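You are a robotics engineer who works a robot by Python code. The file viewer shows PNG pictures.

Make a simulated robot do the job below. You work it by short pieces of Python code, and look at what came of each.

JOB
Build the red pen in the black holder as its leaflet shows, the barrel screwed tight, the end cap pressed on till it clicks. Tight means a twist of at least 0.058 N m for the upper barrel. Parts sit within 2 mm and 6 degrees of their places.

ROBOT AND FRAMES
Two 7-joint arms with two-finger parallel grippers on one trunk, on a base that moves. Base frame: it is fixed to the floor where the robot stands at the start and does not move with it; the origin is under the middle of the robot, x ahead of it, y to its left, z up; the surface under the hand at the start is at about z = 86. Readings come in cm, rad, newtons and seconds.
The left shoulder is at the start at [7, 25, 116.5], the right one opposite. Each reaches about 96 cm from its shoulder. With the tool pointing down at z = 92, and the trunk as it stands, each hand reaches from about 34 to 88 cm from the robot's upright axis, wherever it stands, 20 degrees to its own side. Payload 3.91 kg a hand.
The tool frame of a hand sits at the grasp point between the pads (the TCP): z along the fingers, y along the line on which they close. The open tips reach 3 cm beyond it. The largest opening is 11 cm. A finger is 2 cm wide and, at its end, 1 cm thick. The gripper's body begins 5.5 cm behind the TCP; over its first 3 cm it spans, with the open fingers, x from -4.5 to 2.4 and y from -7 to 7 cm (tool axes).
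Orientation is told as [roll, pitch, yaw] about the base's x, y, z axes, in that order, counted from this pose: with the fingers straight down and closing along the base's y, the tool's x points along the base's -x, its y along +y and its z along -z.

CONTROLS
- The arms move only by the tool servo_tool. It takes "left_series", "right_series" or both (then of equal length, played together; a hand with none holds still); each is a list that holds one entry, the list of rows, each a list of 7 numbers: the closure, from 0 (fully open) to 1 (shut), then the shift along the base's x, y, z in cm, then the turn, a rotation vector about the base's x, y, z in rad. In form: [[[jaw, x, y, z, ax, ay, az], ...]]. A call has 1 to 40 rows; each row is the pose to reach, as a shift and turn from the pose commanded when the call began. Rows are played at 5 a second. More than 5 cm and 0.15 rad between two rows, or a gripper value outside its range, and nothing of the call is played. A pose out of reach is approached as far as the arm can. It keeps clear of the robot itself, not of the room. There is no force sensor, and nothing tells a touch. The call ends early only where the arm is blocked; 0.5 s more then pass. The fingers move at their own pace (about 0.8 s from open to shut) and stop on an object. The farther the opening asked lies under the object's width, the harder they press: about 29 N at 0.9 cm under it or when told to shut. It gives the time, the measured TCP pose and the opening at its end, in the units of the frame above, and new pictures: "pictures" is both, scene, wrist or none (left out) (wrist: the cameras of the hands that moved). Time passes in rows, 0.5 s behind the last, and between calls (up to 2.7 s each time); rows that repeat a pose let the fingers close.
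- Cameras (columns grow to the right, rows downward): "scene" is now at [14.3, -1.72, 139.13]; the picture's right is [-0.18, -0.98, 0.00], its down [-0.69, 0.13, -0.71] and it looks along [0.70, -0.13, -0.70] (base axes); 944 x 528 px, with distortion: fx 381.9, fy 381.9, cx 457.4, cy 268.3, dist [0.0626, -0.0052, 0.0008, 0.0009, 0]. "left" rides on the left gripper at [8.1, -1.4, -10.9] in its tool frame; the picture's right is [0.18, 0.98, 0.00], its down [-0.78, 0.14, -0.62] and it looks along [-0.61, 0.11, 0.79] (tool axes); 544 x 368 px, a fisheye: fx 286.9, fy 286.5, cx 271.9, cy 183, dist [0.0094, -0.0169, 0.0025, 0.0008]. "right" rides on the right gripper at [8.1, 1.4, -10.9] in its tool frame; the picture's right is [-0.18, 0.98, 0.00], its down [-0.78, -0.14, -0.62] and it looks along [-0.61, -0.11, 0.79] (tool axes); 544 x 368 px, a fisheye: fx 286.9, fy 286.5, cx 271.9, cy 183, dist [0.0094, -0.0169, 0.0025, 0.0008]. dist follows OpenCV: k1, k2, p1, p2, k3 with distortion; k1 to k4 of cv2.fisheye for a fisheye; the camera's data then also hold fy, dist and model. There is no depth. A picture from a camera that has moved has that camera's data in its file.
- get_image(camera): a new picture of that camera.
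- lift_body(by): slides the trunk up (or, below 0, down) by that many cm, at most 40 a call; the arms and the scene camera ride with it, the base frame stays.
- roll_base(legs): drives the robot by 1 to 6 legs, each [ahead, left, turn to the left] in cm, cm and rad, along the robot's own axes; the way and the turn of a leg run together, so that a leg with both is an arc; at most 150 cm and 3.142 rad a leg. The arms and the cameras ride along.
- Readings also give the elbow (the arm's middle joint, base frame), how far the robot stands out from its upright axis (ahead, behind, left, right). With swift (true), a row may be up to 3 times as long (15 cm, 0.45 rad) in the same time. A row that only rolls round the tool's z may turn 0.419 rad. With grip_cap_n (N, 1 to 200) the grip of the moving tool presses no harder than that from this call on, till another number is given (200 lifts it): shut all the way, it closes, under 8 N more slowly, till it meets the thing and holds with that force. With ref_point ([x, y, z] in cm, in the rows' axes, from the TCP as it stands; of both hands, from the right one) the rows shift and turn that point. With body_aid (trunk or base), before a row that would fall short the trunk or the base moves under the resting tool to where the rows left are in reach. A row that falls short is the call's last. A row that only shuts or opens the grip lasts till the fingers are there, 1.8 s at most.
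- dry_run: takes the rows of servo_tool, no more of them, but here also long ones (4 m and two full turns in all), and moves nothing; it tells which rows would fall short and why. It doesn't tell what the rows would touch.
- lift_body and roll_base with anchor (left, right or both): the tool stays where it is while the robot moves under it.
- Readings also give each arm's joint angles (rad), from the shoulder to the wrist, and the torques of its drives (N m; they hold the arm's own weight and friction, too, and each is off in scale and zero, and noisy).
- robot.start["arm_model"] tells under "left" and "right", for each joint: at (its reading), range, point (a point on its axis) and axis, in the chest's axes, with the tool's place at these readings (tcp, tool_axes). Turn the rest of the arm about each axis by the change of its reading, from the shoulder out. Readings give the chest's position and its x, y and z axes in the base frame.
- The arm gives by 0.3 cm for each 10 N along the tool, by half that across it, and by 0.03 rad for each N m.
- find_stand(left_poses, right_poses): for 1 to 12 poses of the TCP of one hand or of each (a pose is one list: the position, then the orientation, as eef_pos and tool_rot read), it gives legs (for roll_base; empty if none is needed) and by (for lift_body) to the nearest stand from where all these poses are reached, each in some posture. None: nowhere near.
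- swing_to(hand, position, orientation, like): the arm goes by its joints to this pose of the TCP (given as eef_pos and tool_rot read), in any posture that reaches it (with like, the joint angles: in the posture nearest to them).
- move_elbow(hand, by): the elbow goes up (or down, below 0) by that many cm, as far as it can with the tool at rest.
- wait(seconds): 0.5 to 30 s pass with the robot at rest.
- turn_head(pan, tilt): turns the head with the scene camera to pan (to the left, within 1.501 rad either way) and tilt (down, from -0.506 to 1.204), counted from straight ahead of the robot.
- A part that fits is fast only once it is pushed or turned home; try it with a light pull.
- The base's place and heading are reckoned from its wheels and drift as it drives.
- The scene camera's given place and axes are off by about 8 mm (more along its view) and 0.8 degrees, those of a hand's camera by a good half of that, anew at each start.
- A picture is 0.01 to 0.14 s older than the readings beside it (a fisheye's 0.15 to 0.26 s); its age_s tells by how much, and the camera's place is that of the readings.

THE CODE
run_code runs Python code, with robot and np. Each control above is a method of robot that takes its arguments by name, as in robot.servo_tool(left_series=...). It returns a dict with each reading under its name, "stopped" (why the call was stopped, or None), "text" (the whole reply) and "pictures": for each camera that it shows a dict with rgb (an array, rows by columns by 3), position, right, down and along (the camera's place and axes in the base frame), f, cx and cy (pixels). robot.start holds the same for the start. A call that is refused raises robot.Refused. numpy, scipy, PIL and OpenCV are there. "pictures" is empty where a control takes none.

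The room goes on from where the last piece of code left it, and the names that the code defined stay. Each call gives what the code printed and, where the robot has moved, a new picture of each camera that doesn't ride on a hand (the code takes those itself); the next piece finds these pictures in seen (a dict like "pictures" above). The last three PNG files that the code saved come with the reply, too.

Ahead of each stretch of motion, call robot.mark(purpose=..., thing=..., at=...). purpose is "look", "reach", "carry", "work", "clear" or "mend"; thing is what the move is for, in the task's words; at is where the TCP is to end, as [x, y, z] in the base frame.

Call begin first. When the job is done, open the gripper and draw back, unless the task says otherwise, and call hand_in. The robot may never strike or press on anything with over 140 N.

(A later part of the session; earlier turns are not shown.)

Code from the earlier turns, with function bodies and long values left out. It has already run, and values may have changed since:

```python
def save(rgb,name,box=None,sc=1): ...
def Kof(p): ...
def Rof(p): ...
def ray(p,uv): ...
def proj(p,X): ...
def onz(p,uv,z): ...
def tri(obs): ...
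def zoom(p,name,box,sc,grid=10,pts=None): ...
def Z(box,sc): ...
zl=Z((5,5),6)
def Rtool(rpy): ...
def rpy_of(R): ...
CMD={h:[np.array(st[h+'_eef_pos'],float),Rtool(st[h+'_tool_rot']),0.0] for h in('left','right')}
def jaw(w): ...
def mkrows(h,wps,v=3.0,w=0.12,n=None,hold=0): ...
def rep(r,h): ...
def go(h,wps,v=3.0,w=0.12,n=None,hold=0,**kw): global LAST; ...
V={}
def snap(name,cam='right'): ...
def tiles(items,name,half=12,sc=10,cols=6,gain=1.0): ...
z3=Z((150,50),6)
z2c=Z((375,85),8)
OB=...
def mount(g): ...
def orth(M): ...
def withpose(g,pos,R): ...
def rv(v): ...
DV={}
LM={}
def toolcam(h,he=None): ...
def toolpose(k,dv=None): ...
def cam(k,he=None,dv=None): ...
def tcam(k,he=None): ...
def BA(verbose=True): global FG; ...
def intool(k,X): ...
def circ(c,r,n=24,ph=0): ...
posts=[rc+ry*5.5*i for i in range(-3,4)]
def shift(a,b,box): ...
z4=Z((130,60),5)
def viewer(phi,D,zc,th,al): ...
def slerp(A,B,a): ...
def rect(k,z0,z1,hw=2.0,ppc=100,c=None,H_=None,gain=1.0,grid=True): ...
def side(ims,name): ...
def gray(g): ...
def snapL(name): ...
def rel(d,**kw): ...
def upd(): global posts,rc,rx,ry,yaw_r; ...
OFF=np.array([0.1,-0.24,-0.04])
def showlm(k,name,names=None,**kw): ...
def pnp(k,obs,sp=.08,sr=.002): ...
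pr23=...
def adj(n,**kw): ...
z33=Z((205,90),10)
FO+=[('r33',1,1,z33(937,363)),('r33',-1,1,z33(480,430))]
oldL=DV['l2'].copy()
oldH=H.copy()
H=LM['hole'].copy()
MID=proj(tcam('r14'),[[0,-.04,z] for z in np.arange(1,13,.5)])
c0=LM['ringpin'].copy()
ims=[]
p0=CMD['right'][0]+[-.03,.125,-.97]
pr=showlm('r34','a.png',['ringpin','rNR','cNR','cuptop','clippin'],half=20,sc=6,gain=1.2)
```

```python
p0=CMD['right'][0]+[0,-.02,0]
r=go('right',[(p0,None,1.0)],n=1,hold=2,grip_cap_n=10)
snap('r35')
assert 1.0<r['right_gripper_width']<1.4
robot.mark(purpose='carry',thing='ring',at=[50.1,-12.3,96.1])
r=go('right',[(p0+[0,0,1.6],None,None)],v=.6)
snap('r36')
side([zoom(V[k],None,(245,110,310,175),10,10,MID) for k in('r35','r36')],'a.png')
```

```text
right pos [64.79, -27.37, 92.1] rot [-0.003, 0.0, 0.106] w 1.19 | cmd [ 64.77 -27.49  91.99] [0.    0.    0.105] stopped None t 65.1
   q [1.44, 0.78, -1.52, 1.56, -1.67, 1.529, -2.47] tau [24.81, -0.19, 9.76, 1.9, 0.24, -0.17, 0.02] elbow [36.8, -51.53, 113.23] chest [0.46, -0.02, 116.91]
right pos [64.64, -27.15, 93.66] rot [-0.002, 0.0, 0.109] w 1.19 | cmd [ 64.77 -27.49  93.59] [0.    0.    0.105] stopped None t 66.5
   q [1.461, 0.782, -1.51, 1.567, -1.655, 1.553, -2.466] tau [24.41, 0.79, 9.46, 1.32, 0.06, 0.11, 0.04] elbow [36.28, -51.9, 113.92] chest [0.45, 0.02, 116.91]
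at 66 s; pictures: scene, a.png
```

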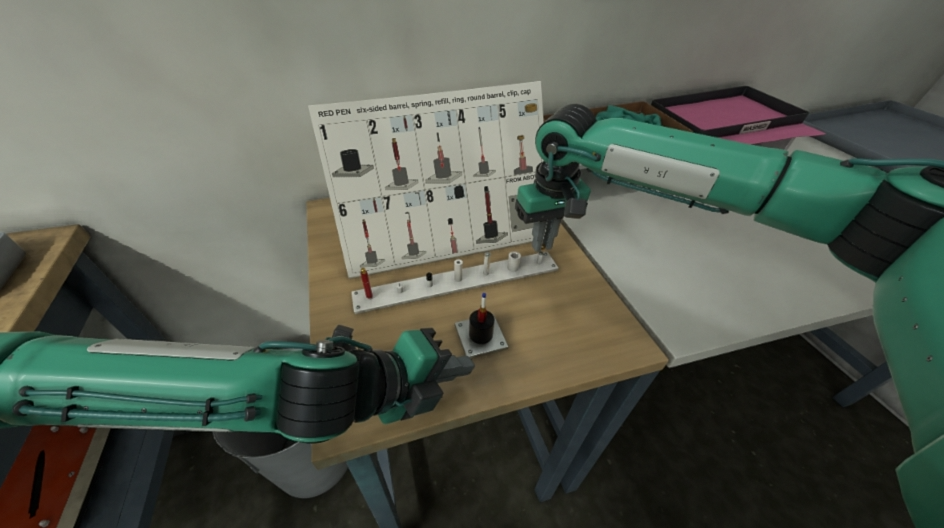

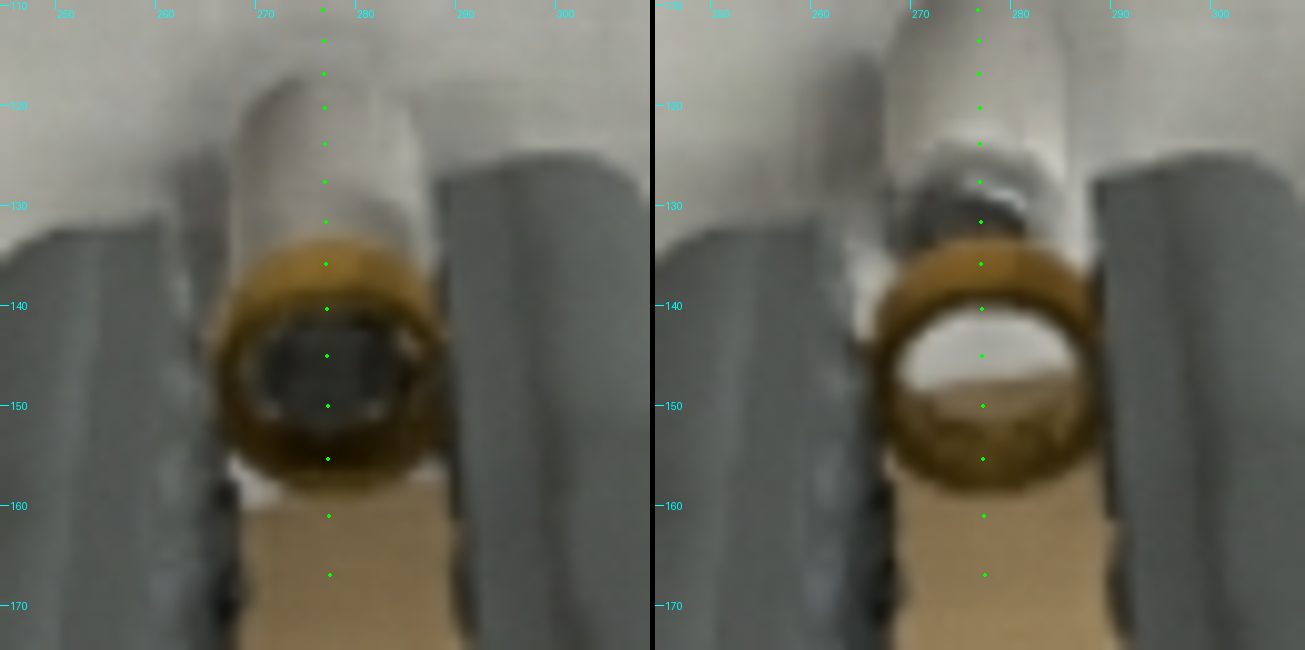

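```python
r=go('right',[([62,-24.5,99],None,None),([52,-14.5,102],None,None),([50.1,-12.54,101.8],None,None),([50.1,-12.54,100.2],None,None)],v=3,hold=2)
snapL('l17');snap('r37')
side([rect('l17',93,99,1.6,150,gain=1.5)[0],rect('r37',93,99,1.6,150,gain=1.5)[0]],'b.png')
zoom(V['r37'],'a.png',(245,105,310,170),12,10,MID)
```

```text
right pos [49.95, -12.38, 100.44] rot [-0.005, 0.0, 0.107] w 1.19 | cmd [ 50.1  -12.54 100.2 ] [0.    0.    0.105] stopped None t 69.5
   q [1.541, 0.658, -1.464, 2.018, -1.56, 1.662, -1.89] tau [21.36, 0.21, 9.17, 0.93, 0.09, 0.04, 0.01] elbow [39.89, -48.03, 116.27] chest [0.6, 0.05, 116.98]
l17 left shift [ 0.011 -0.017  0.074 -0.    -0.     0.   ] 4
at 70 s; pictures: scene, b.png, a.png
```

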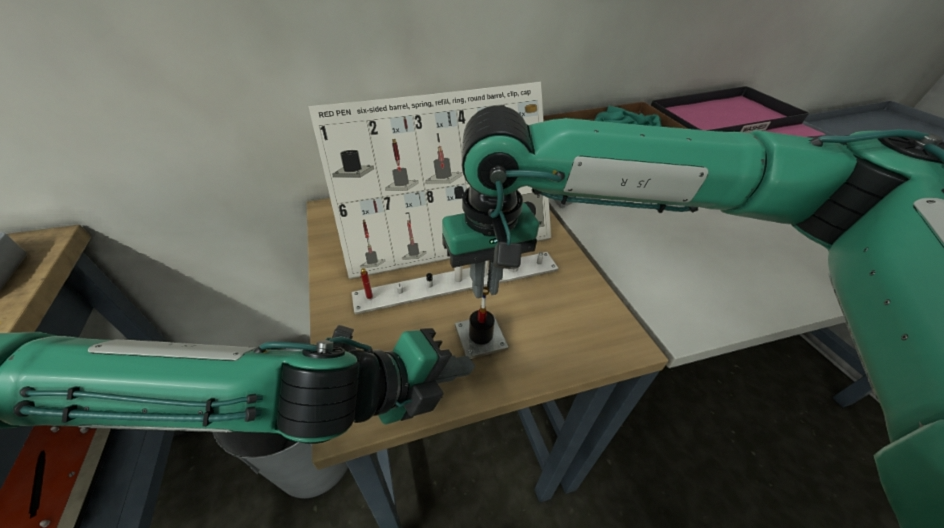

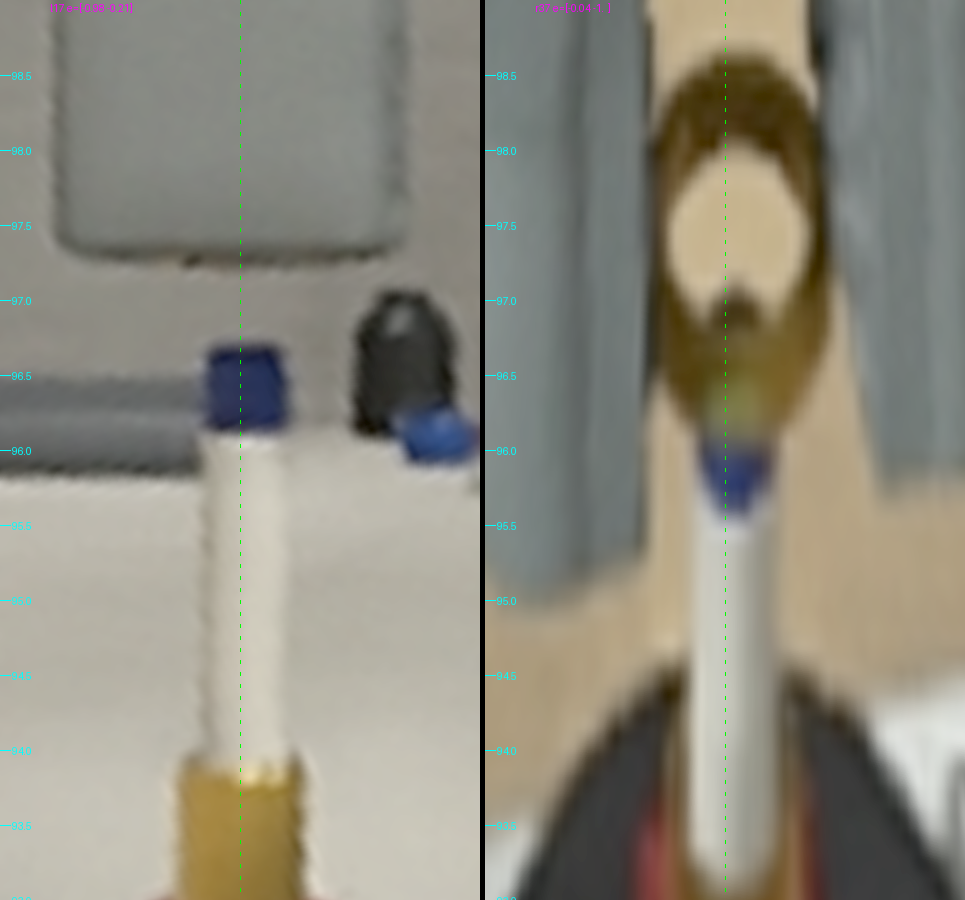

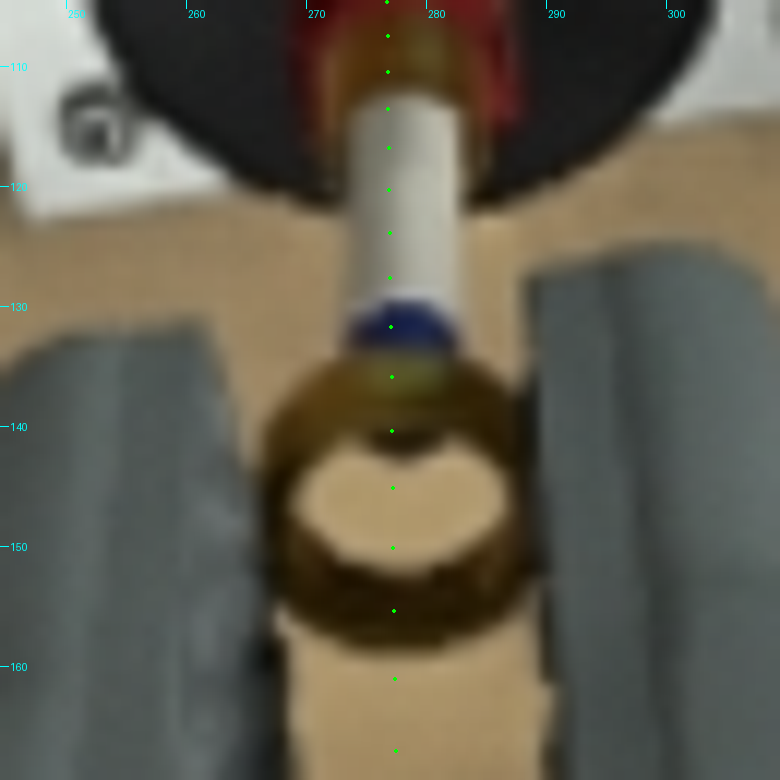

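```python
print(onz(tcam('r37'),(277.8,146.2),2.86))
p0=CMD['right'][0].copy()
r=go('right',[(p0+[-.04,0,-.35],None,None),(p0+[-.04,0,-3.1],None,None)],v=.6,hold=1)
snapL('l18');snap('r38')
side([rect('l18',91.5,96.5,1.6,170,gain=1.5)[0],rect('r38',91.5,96.5,1.6,170,gain=1.5)[0]],'b.png')
zoom(V['r38'],'a.png',(245,105,310,190),12,10,MID)
```

```text
[ 0.014 -0.009  2.86 ]
right pos [50.08, -12.34, 97.24] rot [-0.004, 0.0, 0.109] w 1.19 | cmd [ 50.06 -12.54  97.1 ] [0.    0.    0.105] stopped None t 71.4
   q [1.492, 0.658, -1.496, 2.019, -1.62, 1.625, -1.892] tau [21.43, 0.61, 8.6, 1.45, -0.09, 0.0, -0.03] elbow [39.76, -48.12, 114.59] chest [0.6, 0.05, 116.98]
l18 left shift [ 0.009 -0.008  0.09  -0.    -0.    -0.   ] 4
at 71 s; pictures: scene, b.png, a.png
```

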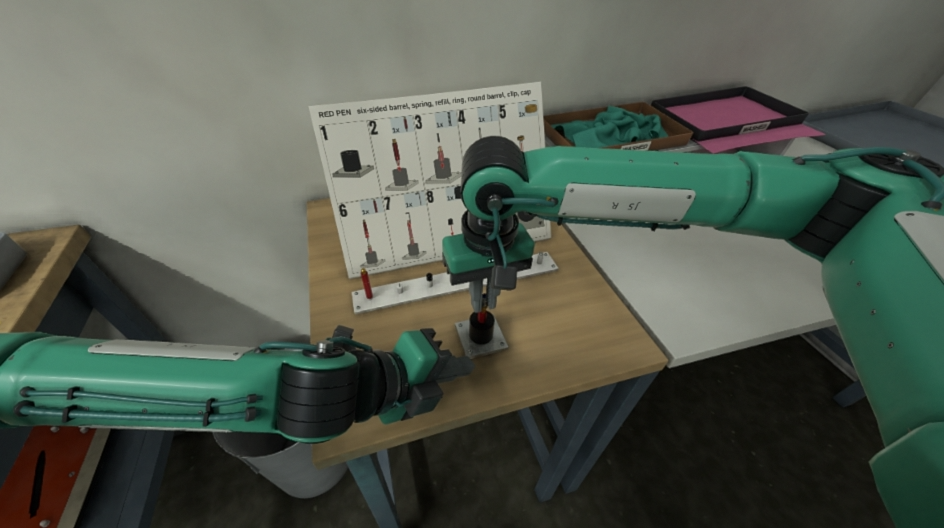

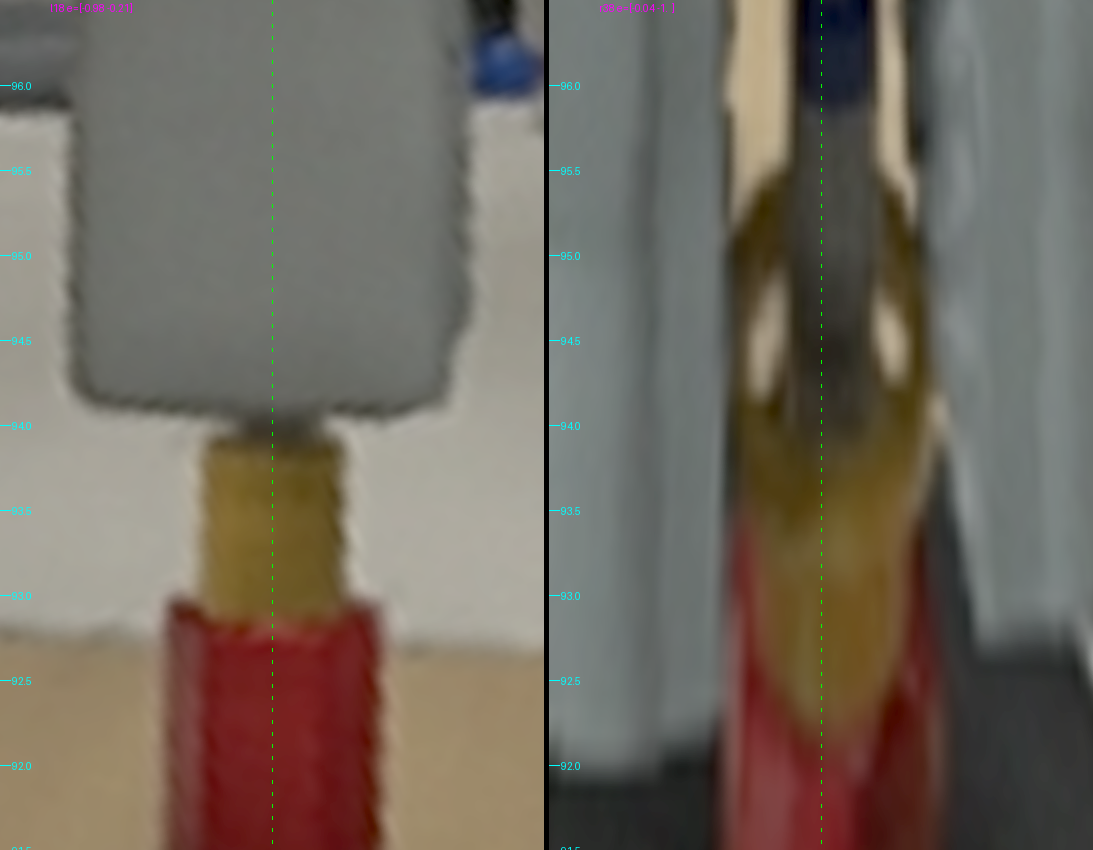

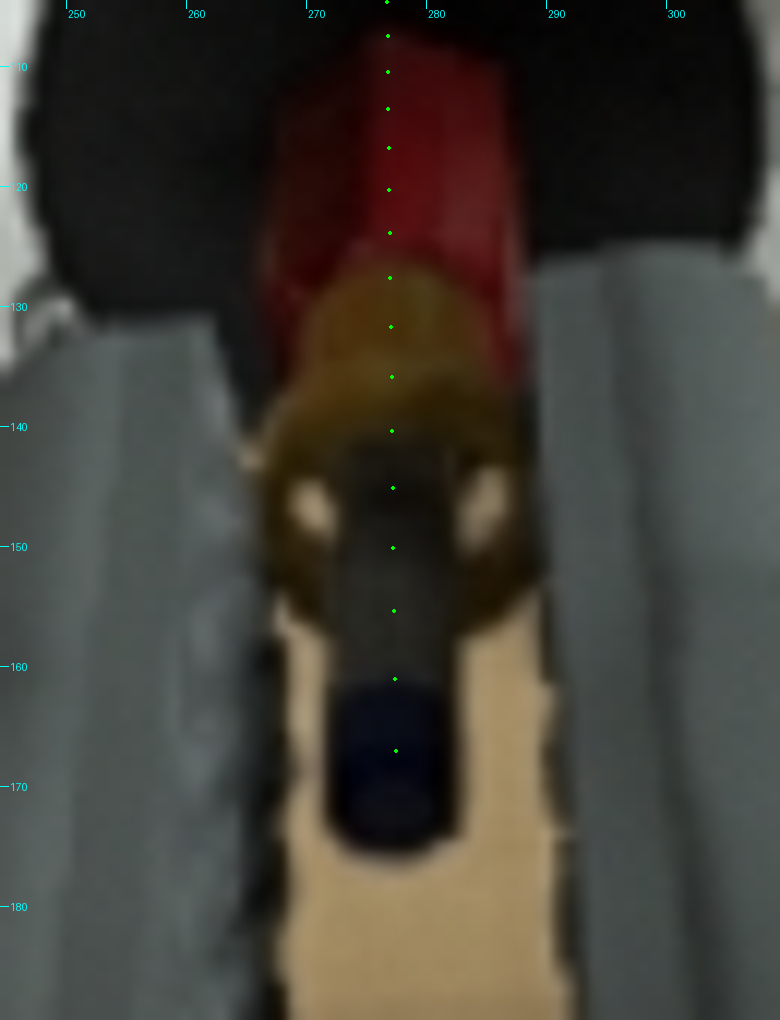

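```python
r=rel([0,0,-1.0],v=.3,hold=1)
snapL('l19');snap('r39')
side([rect('l19',91.5,96.5,1.6,170,gain=1.5)[0],zoom((255*(V['r39']['rgb']/255.)**(1/1.5)).astype(np.uint8),None,(250,110,305,190),11,10,MID)],'b.png')
```

```text
right pos [49.99, -12.41, 96.22] rot [-0.004, 0.0, 0.109] w 1.19 | cmd [ 50.06 -12.54  96.1 ] [0.    0.    0.105] stopped None t 73.0
   q [1.477, 0.66, -1.504, 2.019, -1.639, 1.613, -1.894] tau [21.46, 0.78, 8.68, 1.25, -0.06, -0.05, 0.02] elbow [39.68, -47.92, 114.21] chest [0.59, 0.05, 116.98]
l19 left shift [ 0.011 -0.018  0.085 -0.    -0.    -0.   ] 4
at 73 s; pictures: scene, b.png
```

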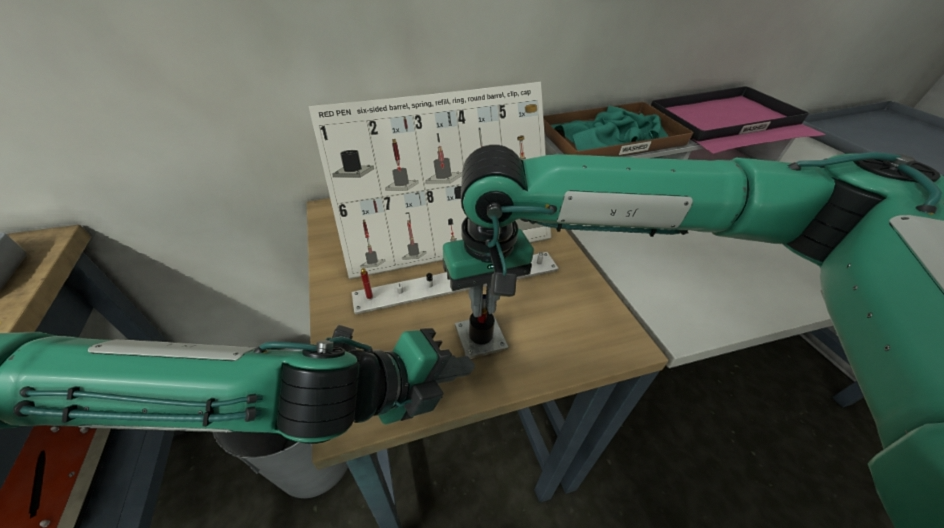

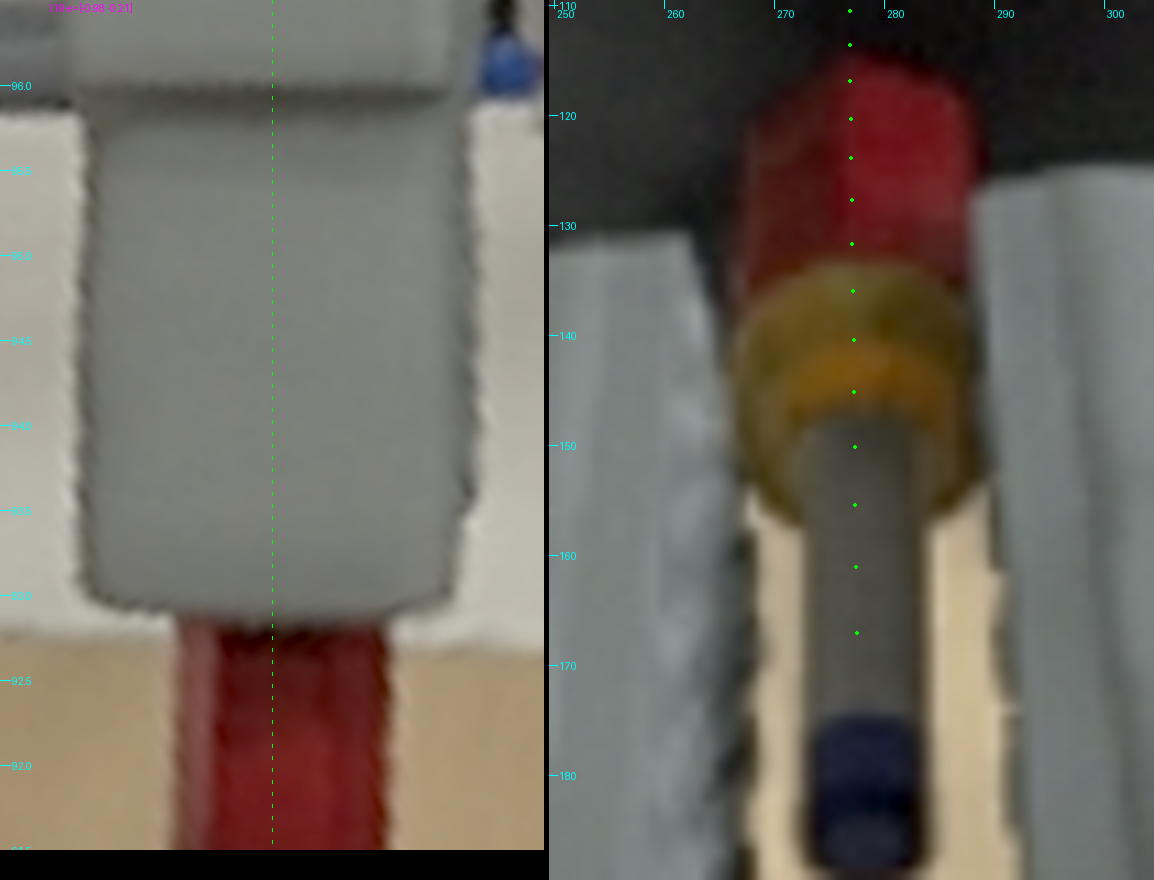

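```python
robot.mark(purpose='clear',thing='ring',at=[50.1,-12.4,101])
p0=CMD['right'][0].copy()
r=go('right',[(p0,None,jaw(2.2))],n=1,hold=1)
r=go('right',[(p0+[0,0,4.9],None,None)],v=2.2,hold=0)
snapL('l20');snap('r40')
side([rect('l20',91,98,1.4,150,gain=1.3)[0],rect('r40',91,98,1.4,150,gain=1.4)[0]],'b.png')
side([rect(k,86,95,1.2,110,H_=posts[6],gain=1.2)[0] for k in('r14','r23','r40')],'a.png')
```

```text
right pos [50.0, -12.42, 96.23] rot [-0.002, -0.002, 0.106] w 2.18 | cmd [ 50.06 -12.54  96.1 ] [0.    0.    0.105] stopped None t 73.8
   q [1.477, 0.66, -1.504, 2.019, -1.639, 1.613, -1.894] tau [21.85, 0.27, 8.63, 1.03, 0.0, 0.0, 0.05] elbow [39.68, -47.92, 114.21] chest [0.59, 0.05, 116.98]
right pos [49.96, -12.42, 101.01] rot [-0.002, -0.002, 0.106] w 2.18 | cmd [ 50.06 -12.54 101.  ] [0.    0.    0.105] stopped None t 75.1
   q [1.543, 0.654, -1.449, 2.016, -1.55, 1.677, -1.888] tau [22.38, -0.62, 9.04, 0.18, 0.07, 0.12, 0.01] elbow [39.88, -48.02, 116.49] chest [0.59, 0.05, 116.98]
l20 left shift [ 0.01  -0.012  0.082 -0.    -0.    -0.   ] 4
at 75 s; pictures: scene, b.png, a.png
```

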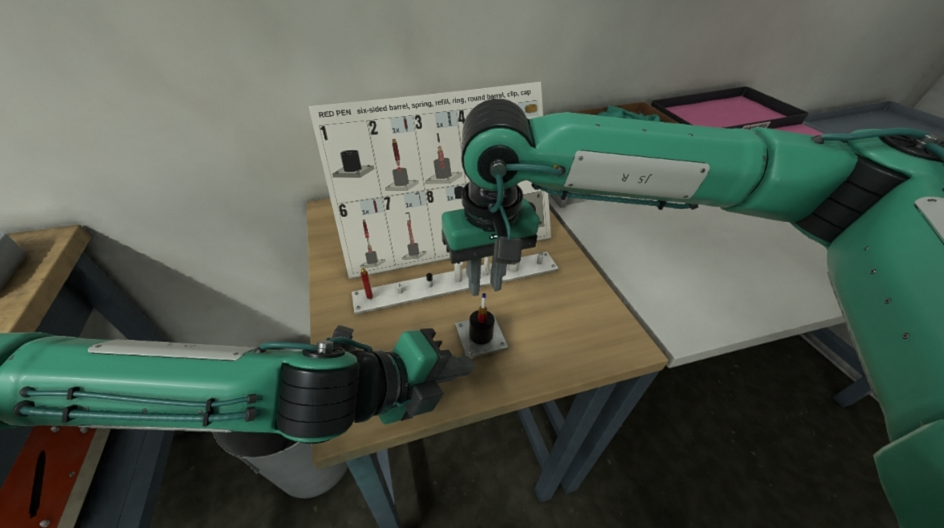

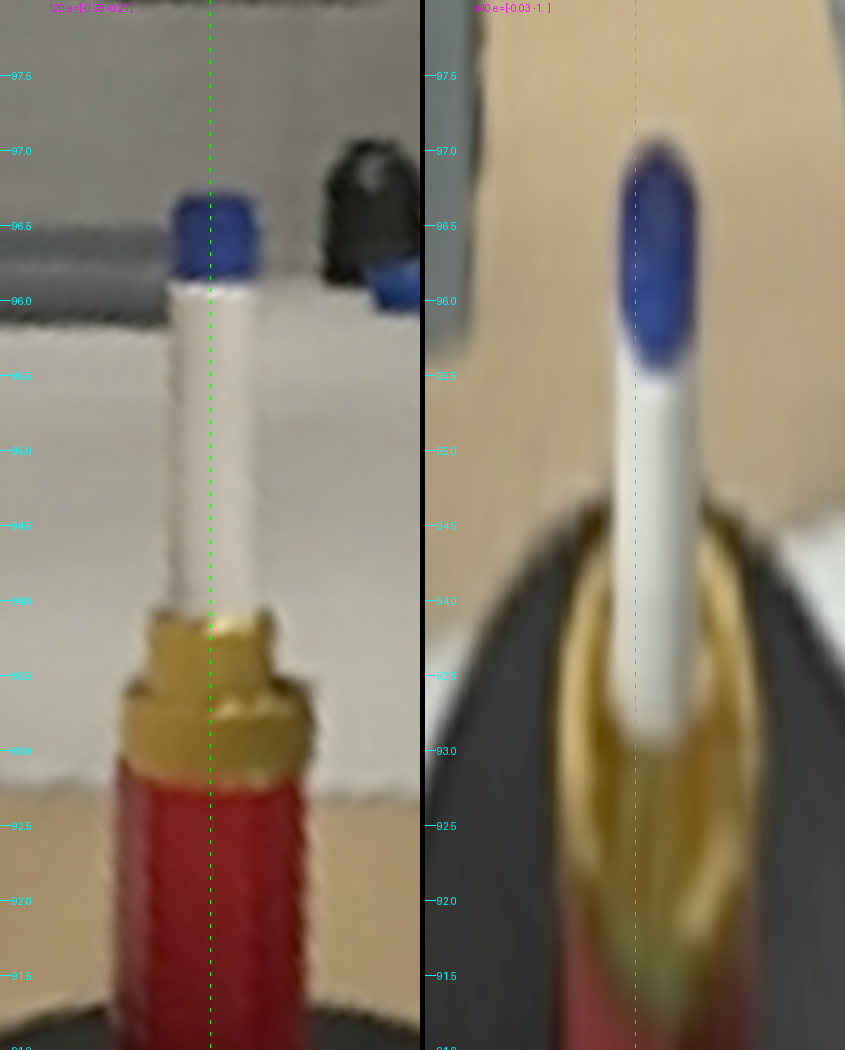

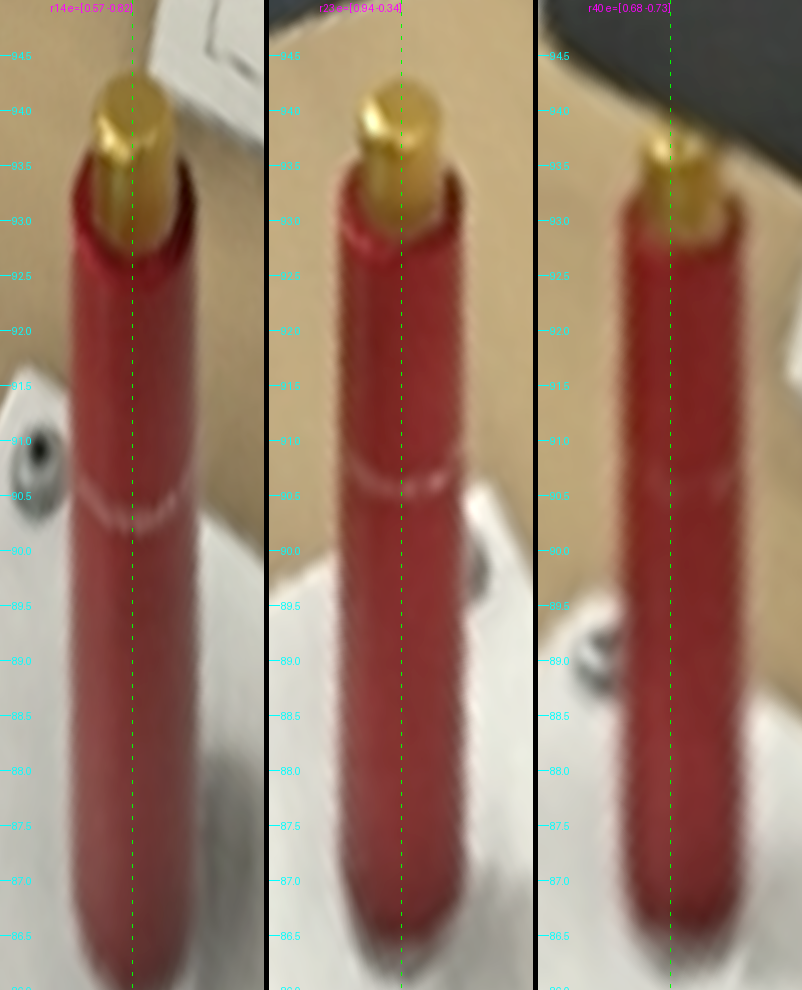

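```python
UB=np.array([posts[6][0],posts[6][1]-.01,93.95])
tg=np.array([UB[0],UB[1],94.3])+OFF+[0,0,-.06]
robot.mark(purpose='reach',thing='round barrel',at=list(map(float,tg)))
r=go('right',[([55.5,-6,101],None,jaw(2.4)),(tg+[-.5,-1,5.2],None,None),(tg+[0,0,4],None,None),(tg+[0,0,1.6],None,None)],v=3,hold=2)
snap('r41')
pr=showlm('r41','a.png',['rNL','rFL','cNL','cFL','leafBL','captop','tubetop','clippin','hFR','hFL'],half=15,sc=8,gain=1.2);print(pr)
zoom(V['r41'],'b.png',(235,80,355,185),10,10,MID)
```

```text
right pos [61.29, 5.39, 95.85] rot [0.0, -0.001, 0.107] w 2.38 | cmd [61.31  5.24 95.8 ] [0.    0.    0.105] stopped None t 78.6
   q [1.513, 0.152, -1.531, 1.391, -1.637, 1.59, -2.011] tau [26.61, -0.41, 9.13, 1.33, -0.07, 0.0, 0.04] elbow [46.84, -29.19, 114.44] chest [0.46, 0.02, 116.62]
{'rNL': array([306.217,  73.523]), 'rFL': array([311.746, 117.649]), 'cNL': array([316.248,  60.798]), 'cFL': array([323.085, 124.634]), 'leafBL': array([328.707, 164.546]), 'captop': array([127.398, 144.652]), 'tubetop': array([ 64.946, 170.258]), 'clippin': array([ 24.438, 184.595]), 'hFR': array([26.65 , 46.996]), 'hFL': array([68.404, 20.494])}
at 79 s; pictures: scene, a.png, b.png
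```

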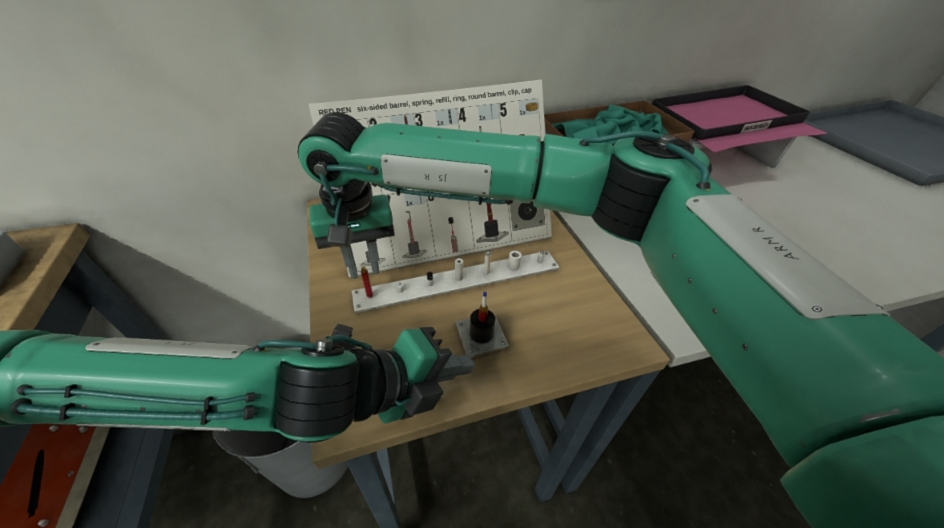

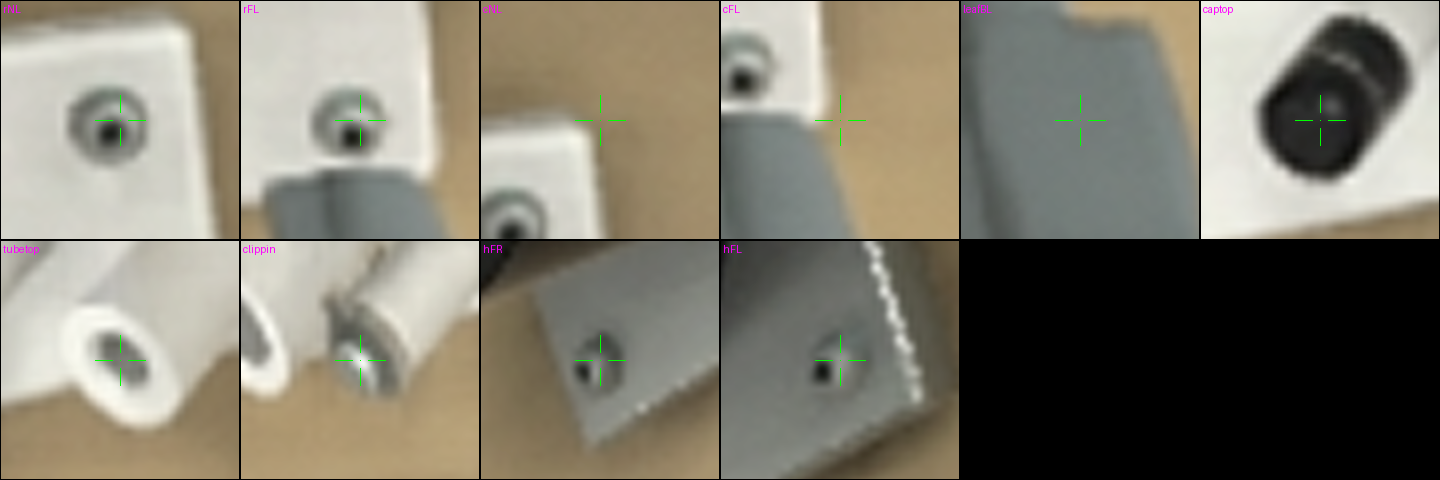

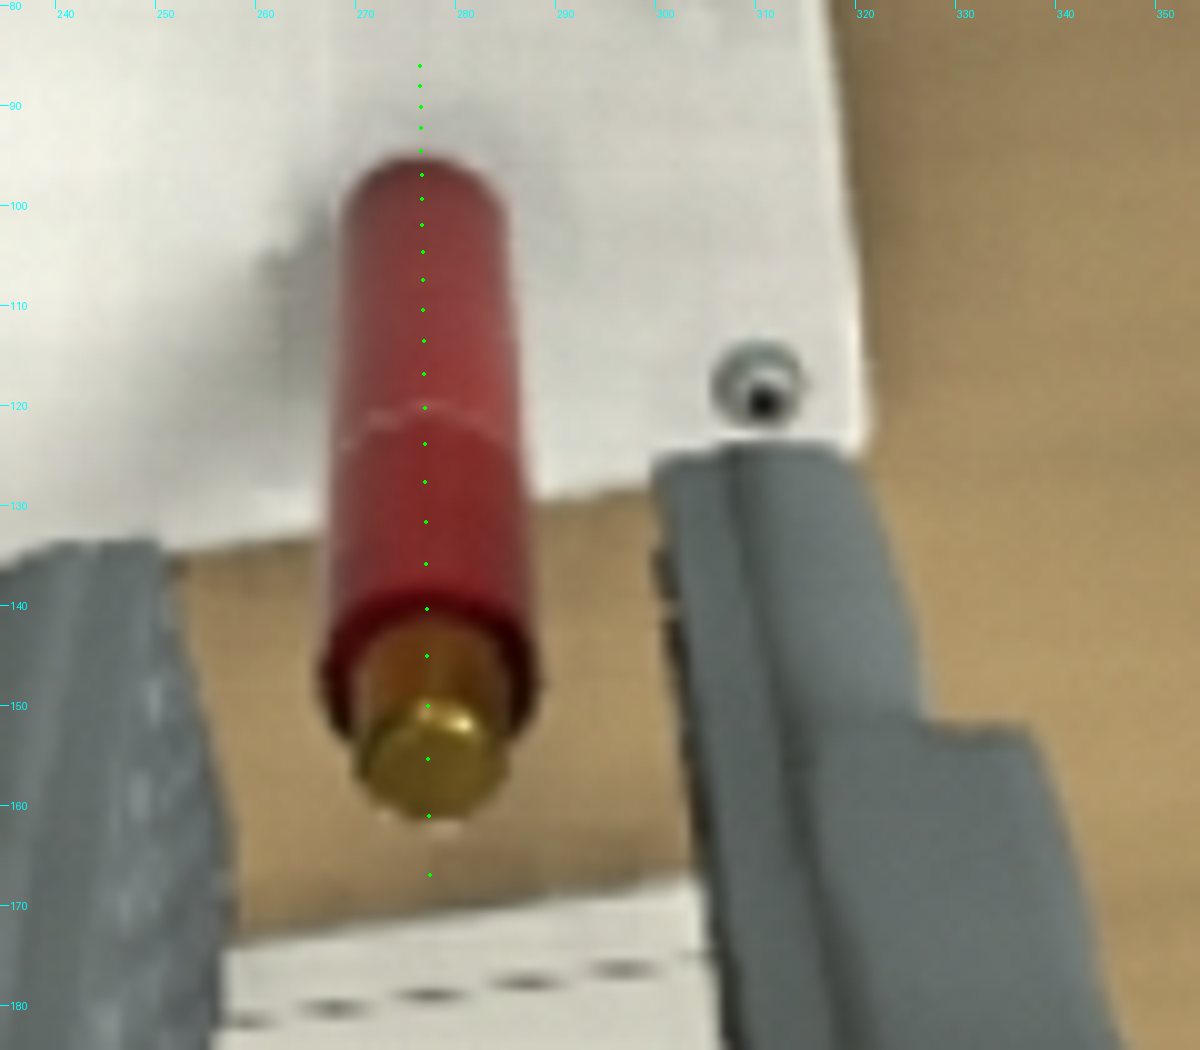

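```python
ds=dict(rNL=(-1.4,.7),rFL=(-1.4,.3),cNL=(-1.5,.7),captop=(-.9,.6),tubetop=(.2,0),clippin=(0,.5),hFR=(0,.7),hFL=(-.2,.3))
pnp('r41',[(LM[n],pr[n]+d) for n,d in ds.items()])
z41=Z((235,80),10)
print(toolpose('r41')[0],rpy_of(toolpose('r41')[1]))
c14=cam('r14');c23=cam('r23')
def rectpt(k,A,s,z):
    c=cam(k);d=np.array(A[:2])-c['position'][:2];d/=np.linalg.norm(d);e=np.array([d[1],-d[0],0]);return proj(c,np.array([A[0],A[1],z])+s*e)
X,e=tri([(cam('r41'),z41(432,763)),(c14,rectpt('r14',posts[6],.015,93.95)),(c23,rectpt('r23',posts[6],-.01,93.95))]);print(X,e,intool('r41',X),intool('r41',posts[6]))
```

```text
r41 dv [-0.052  0.088  0.052  0.     0.     0.   ] res [ 0.  -0.1  0.1  0.1  0.1 -0.1  0.4 -0.2 -0.4  0.2 -0.  -0.4 -0.1 -0.  -0.1  0.5]
[61.238  5.478 95.902] [ 0.    -0.001  0.107]
[61.196  5.457 93.987] [array([-0. , -0.2]), array([-0. ,  0.1]), array([0. , 0.1])] [ 0.045 -0.018  1.915] [0.032 0.009 9.216]
at 79 s; pictures: none, as the robot has not moved
```

```python
p0=CMD['right'][0]+[-.04,0,-1.6]
r=go('right',[(p0,None,jaw(1.8))],v=.8,hold=1)
snap('r42')
r=go('right',[(p0,None,1.0)],n=1,hold=2,grip_cap_n=16)
snap('r43')
assert .9<r['right_gripper_width']<1.3
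robot.mark(purpose='carry',thing='round barrel',at=[50.1,-12.3,101])
r=go('right',[(p0+[0,0,5.0],None,None)],v=1.2)
snap('r44')
side([zoom(V[k],None,(250,70,305,190),8,10,MID) for k in('r42','r43','r44')],'a.png')
```

```text
right pos [61.19, 5.33, 94.23] rot [0.0, 0.003, 0.107] w 1.76 | cmd [61.27  5.24 94.2 ] [0.    0.    0.105] stopped None t 79.7
   q [1.494, 0.148, -1.543, 1.386, -1.651, 1.573, -2.014] tau [26.95, -0.56, 9.13, 1.57, -0.08, 0.0, 0.06] elbow [46.55, -28.82, 113.73] chest [0.46, 0.02, 116.62]
right pos [61.17, 5.35, 94.24] rot [-0.002, -0.006, 0.106] w 1.09 | cmd [61.27  5.24 94.2 ] [0.    0.    0.105] stopped None t 80.9
   q [1.494, 0.148, -1.546, 1.391, -1.656, 1.569, -2.009] tau [26.5, -0.04, 9.15, 1.58, 0.0, 0.12, 0.04] elbow [46.66, -29.05, 113.57] chest [0.46, 0.03, 116.62]
right pos [61.23, 5.39, 99.28] rot [-0.002, -0.006, 0.106] w 1.09 | cmd [61.27  5.24 99.2 ] [0.    0.    0.105] stopped None t 82.6
   q [1.559, 0.148, -1.504, 1.395, -1.604, 1.632, -2.004] tau [26.87, -0.82, 9.05, 0.44, 0.06, 0.11, 0.03] elbow [46.9, -28.53, 116.18] chest [0.45, 0.02, 116.62]
at 83 s; pictures: scene, a.png
```

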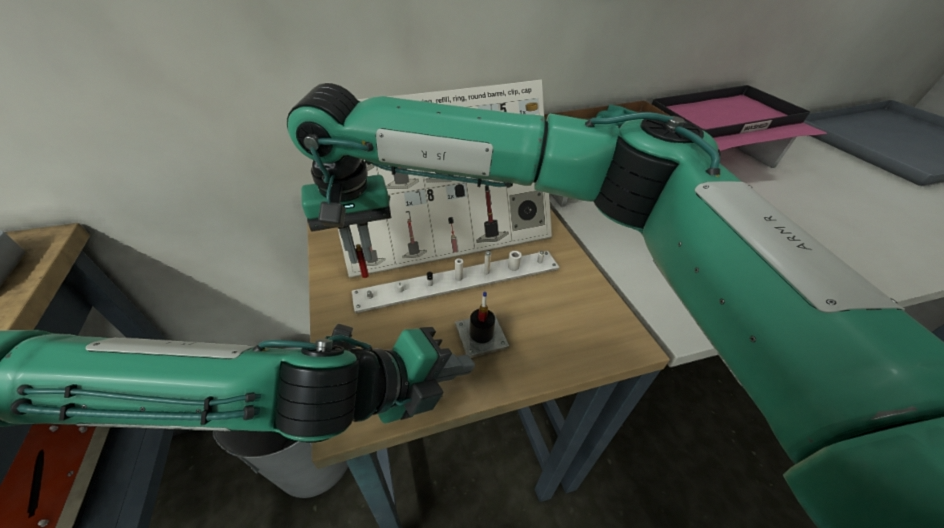

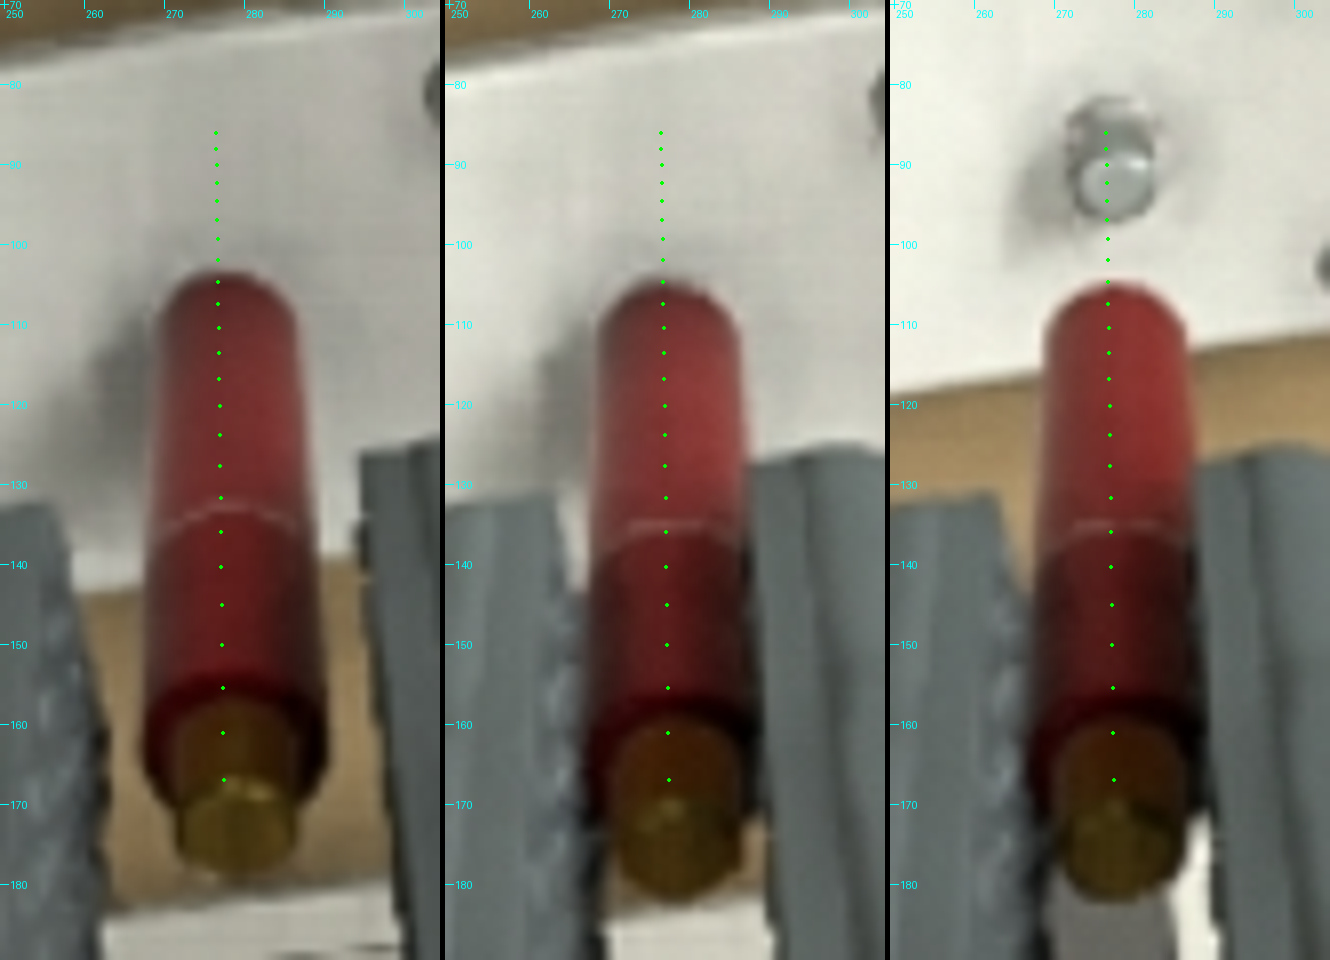

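```python
z44=Z((250,70),8)
print('top',onz(tcam('r44'),z44(1116-890,846),0.28),'bottom near edge',onz(tcam('r44'),z44(1116-890,283),7.2))
wps=[([58.5,1.5,104],[0,0,.3],None),([51.5,-10.5,106.2],[0,0,.95],None),([50.08,-12.54,106],[0,0,1.05],None),([50.08,-12.54,104.4],None,None)]
rows,_=mkrows('right',wps,3,.12);print(robot.dry_run(right_series=[rows])['text'])
r=go('right',wps,v=3,hold=2)
snapL('l21');snap('r45')
side([rect('l21',93,104,1.5,100,gain=1.3)[0],rect('r45',92,103,1.5,100,gain=1.3)[0]],'b.png')
```

```text
top [ 0.057 -0.022  0.28 ] bottom near edge [0.512 0.104 7.2  ]
every row is in reach
right pos [49.95, -12.42, 104.45] rot [-0.002, -0.004, 1.044] w 1.09 | cmd [ 50.08 -12.54 104.4 ] [0.   0.   1.05] stopped None t 85.9
   q [1.58, 0.653, -1.393, 2.009, -1.494, 1.73, -2.824] tau [22.09, -0.95, 8.56, -0.25, -0.03, 0.13, 0.06] elbow [39.93, -47.69, 117.53] chest [0.46, 0.0, 116.91]
l21 left shift [ 0.018 -0.015  0.079 -0.    -0.    -0.   ] 4
at 86 s; pictures: scene, b.png
```

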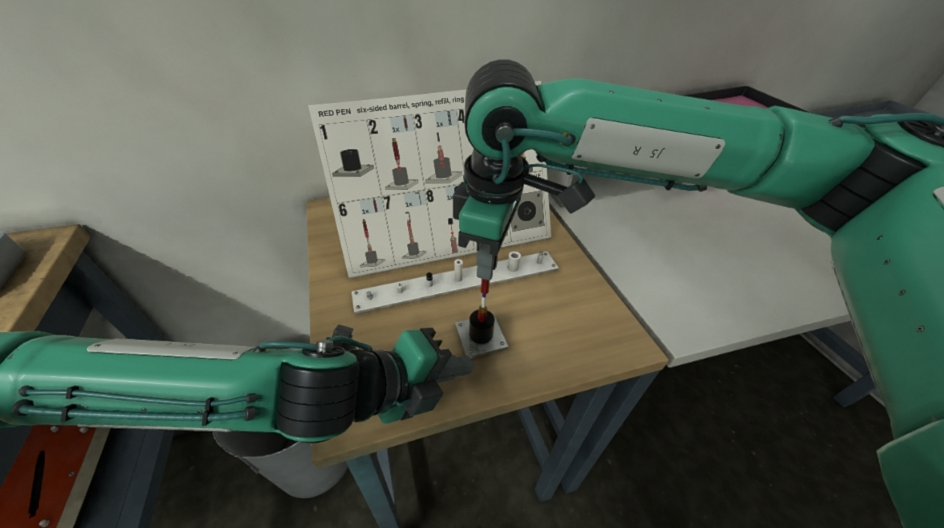

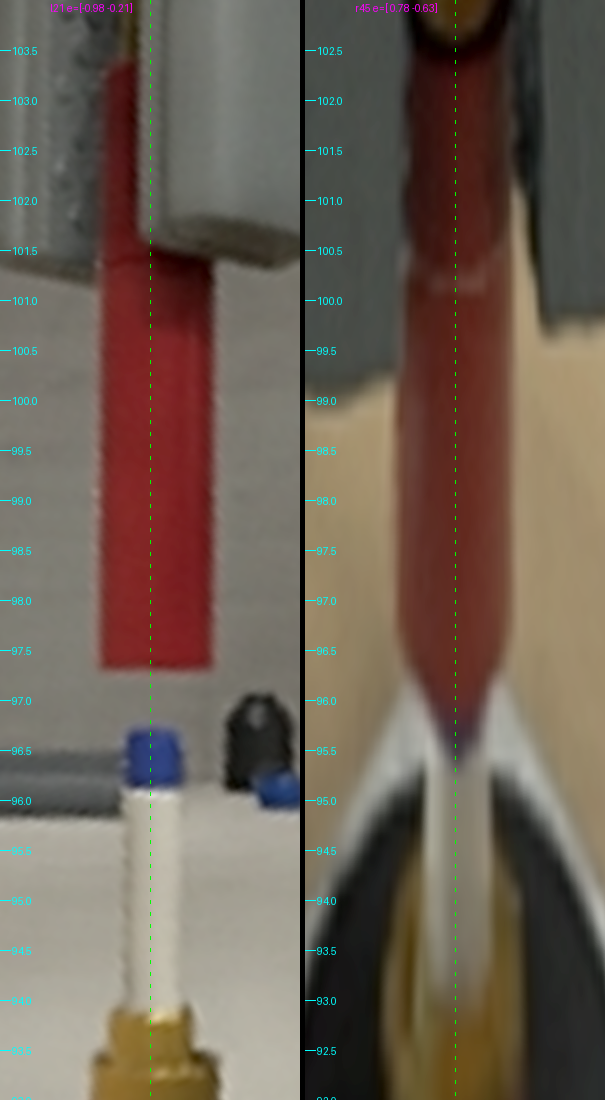

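```python
p0=CMD['right'][0].copy()
r=go('right',[(p0+[.04,.02,-.4],None,None),(p0+[.04,.02,-3.15],None,None)],v=.7,hold=1)
snapL('l22');snap('r46')
side([rect('l22',91.5,98.5,1.5,150,gain=1.3)[0],rect('r46',90,97,1.5,150,gain=1.3)[0]],'b.png')
```

```text
right pos [50.1, -12.25, 101.33] rot [0.0, -0.006, 1.052] w 1.09 | cmd [ 50.12 -12.52 101.25] [0.   0.   1.05] stopped None t 88.3
   q [1.529, 0.656, -1.421, 2.018, -1.552, 1.693, -2.834] tau [22.2, -0.37, 8.68, 0.28, -0.05, 0.13, 0.07] elbow [39.95, -47.77, 115.81] chest [0.46, 0.0, 116.91]
l22 left shift [ 0.012 -0.029  0.074 -0.    -0.    -0.   ] 4
at 88 s; pictures: scene, b.png
```

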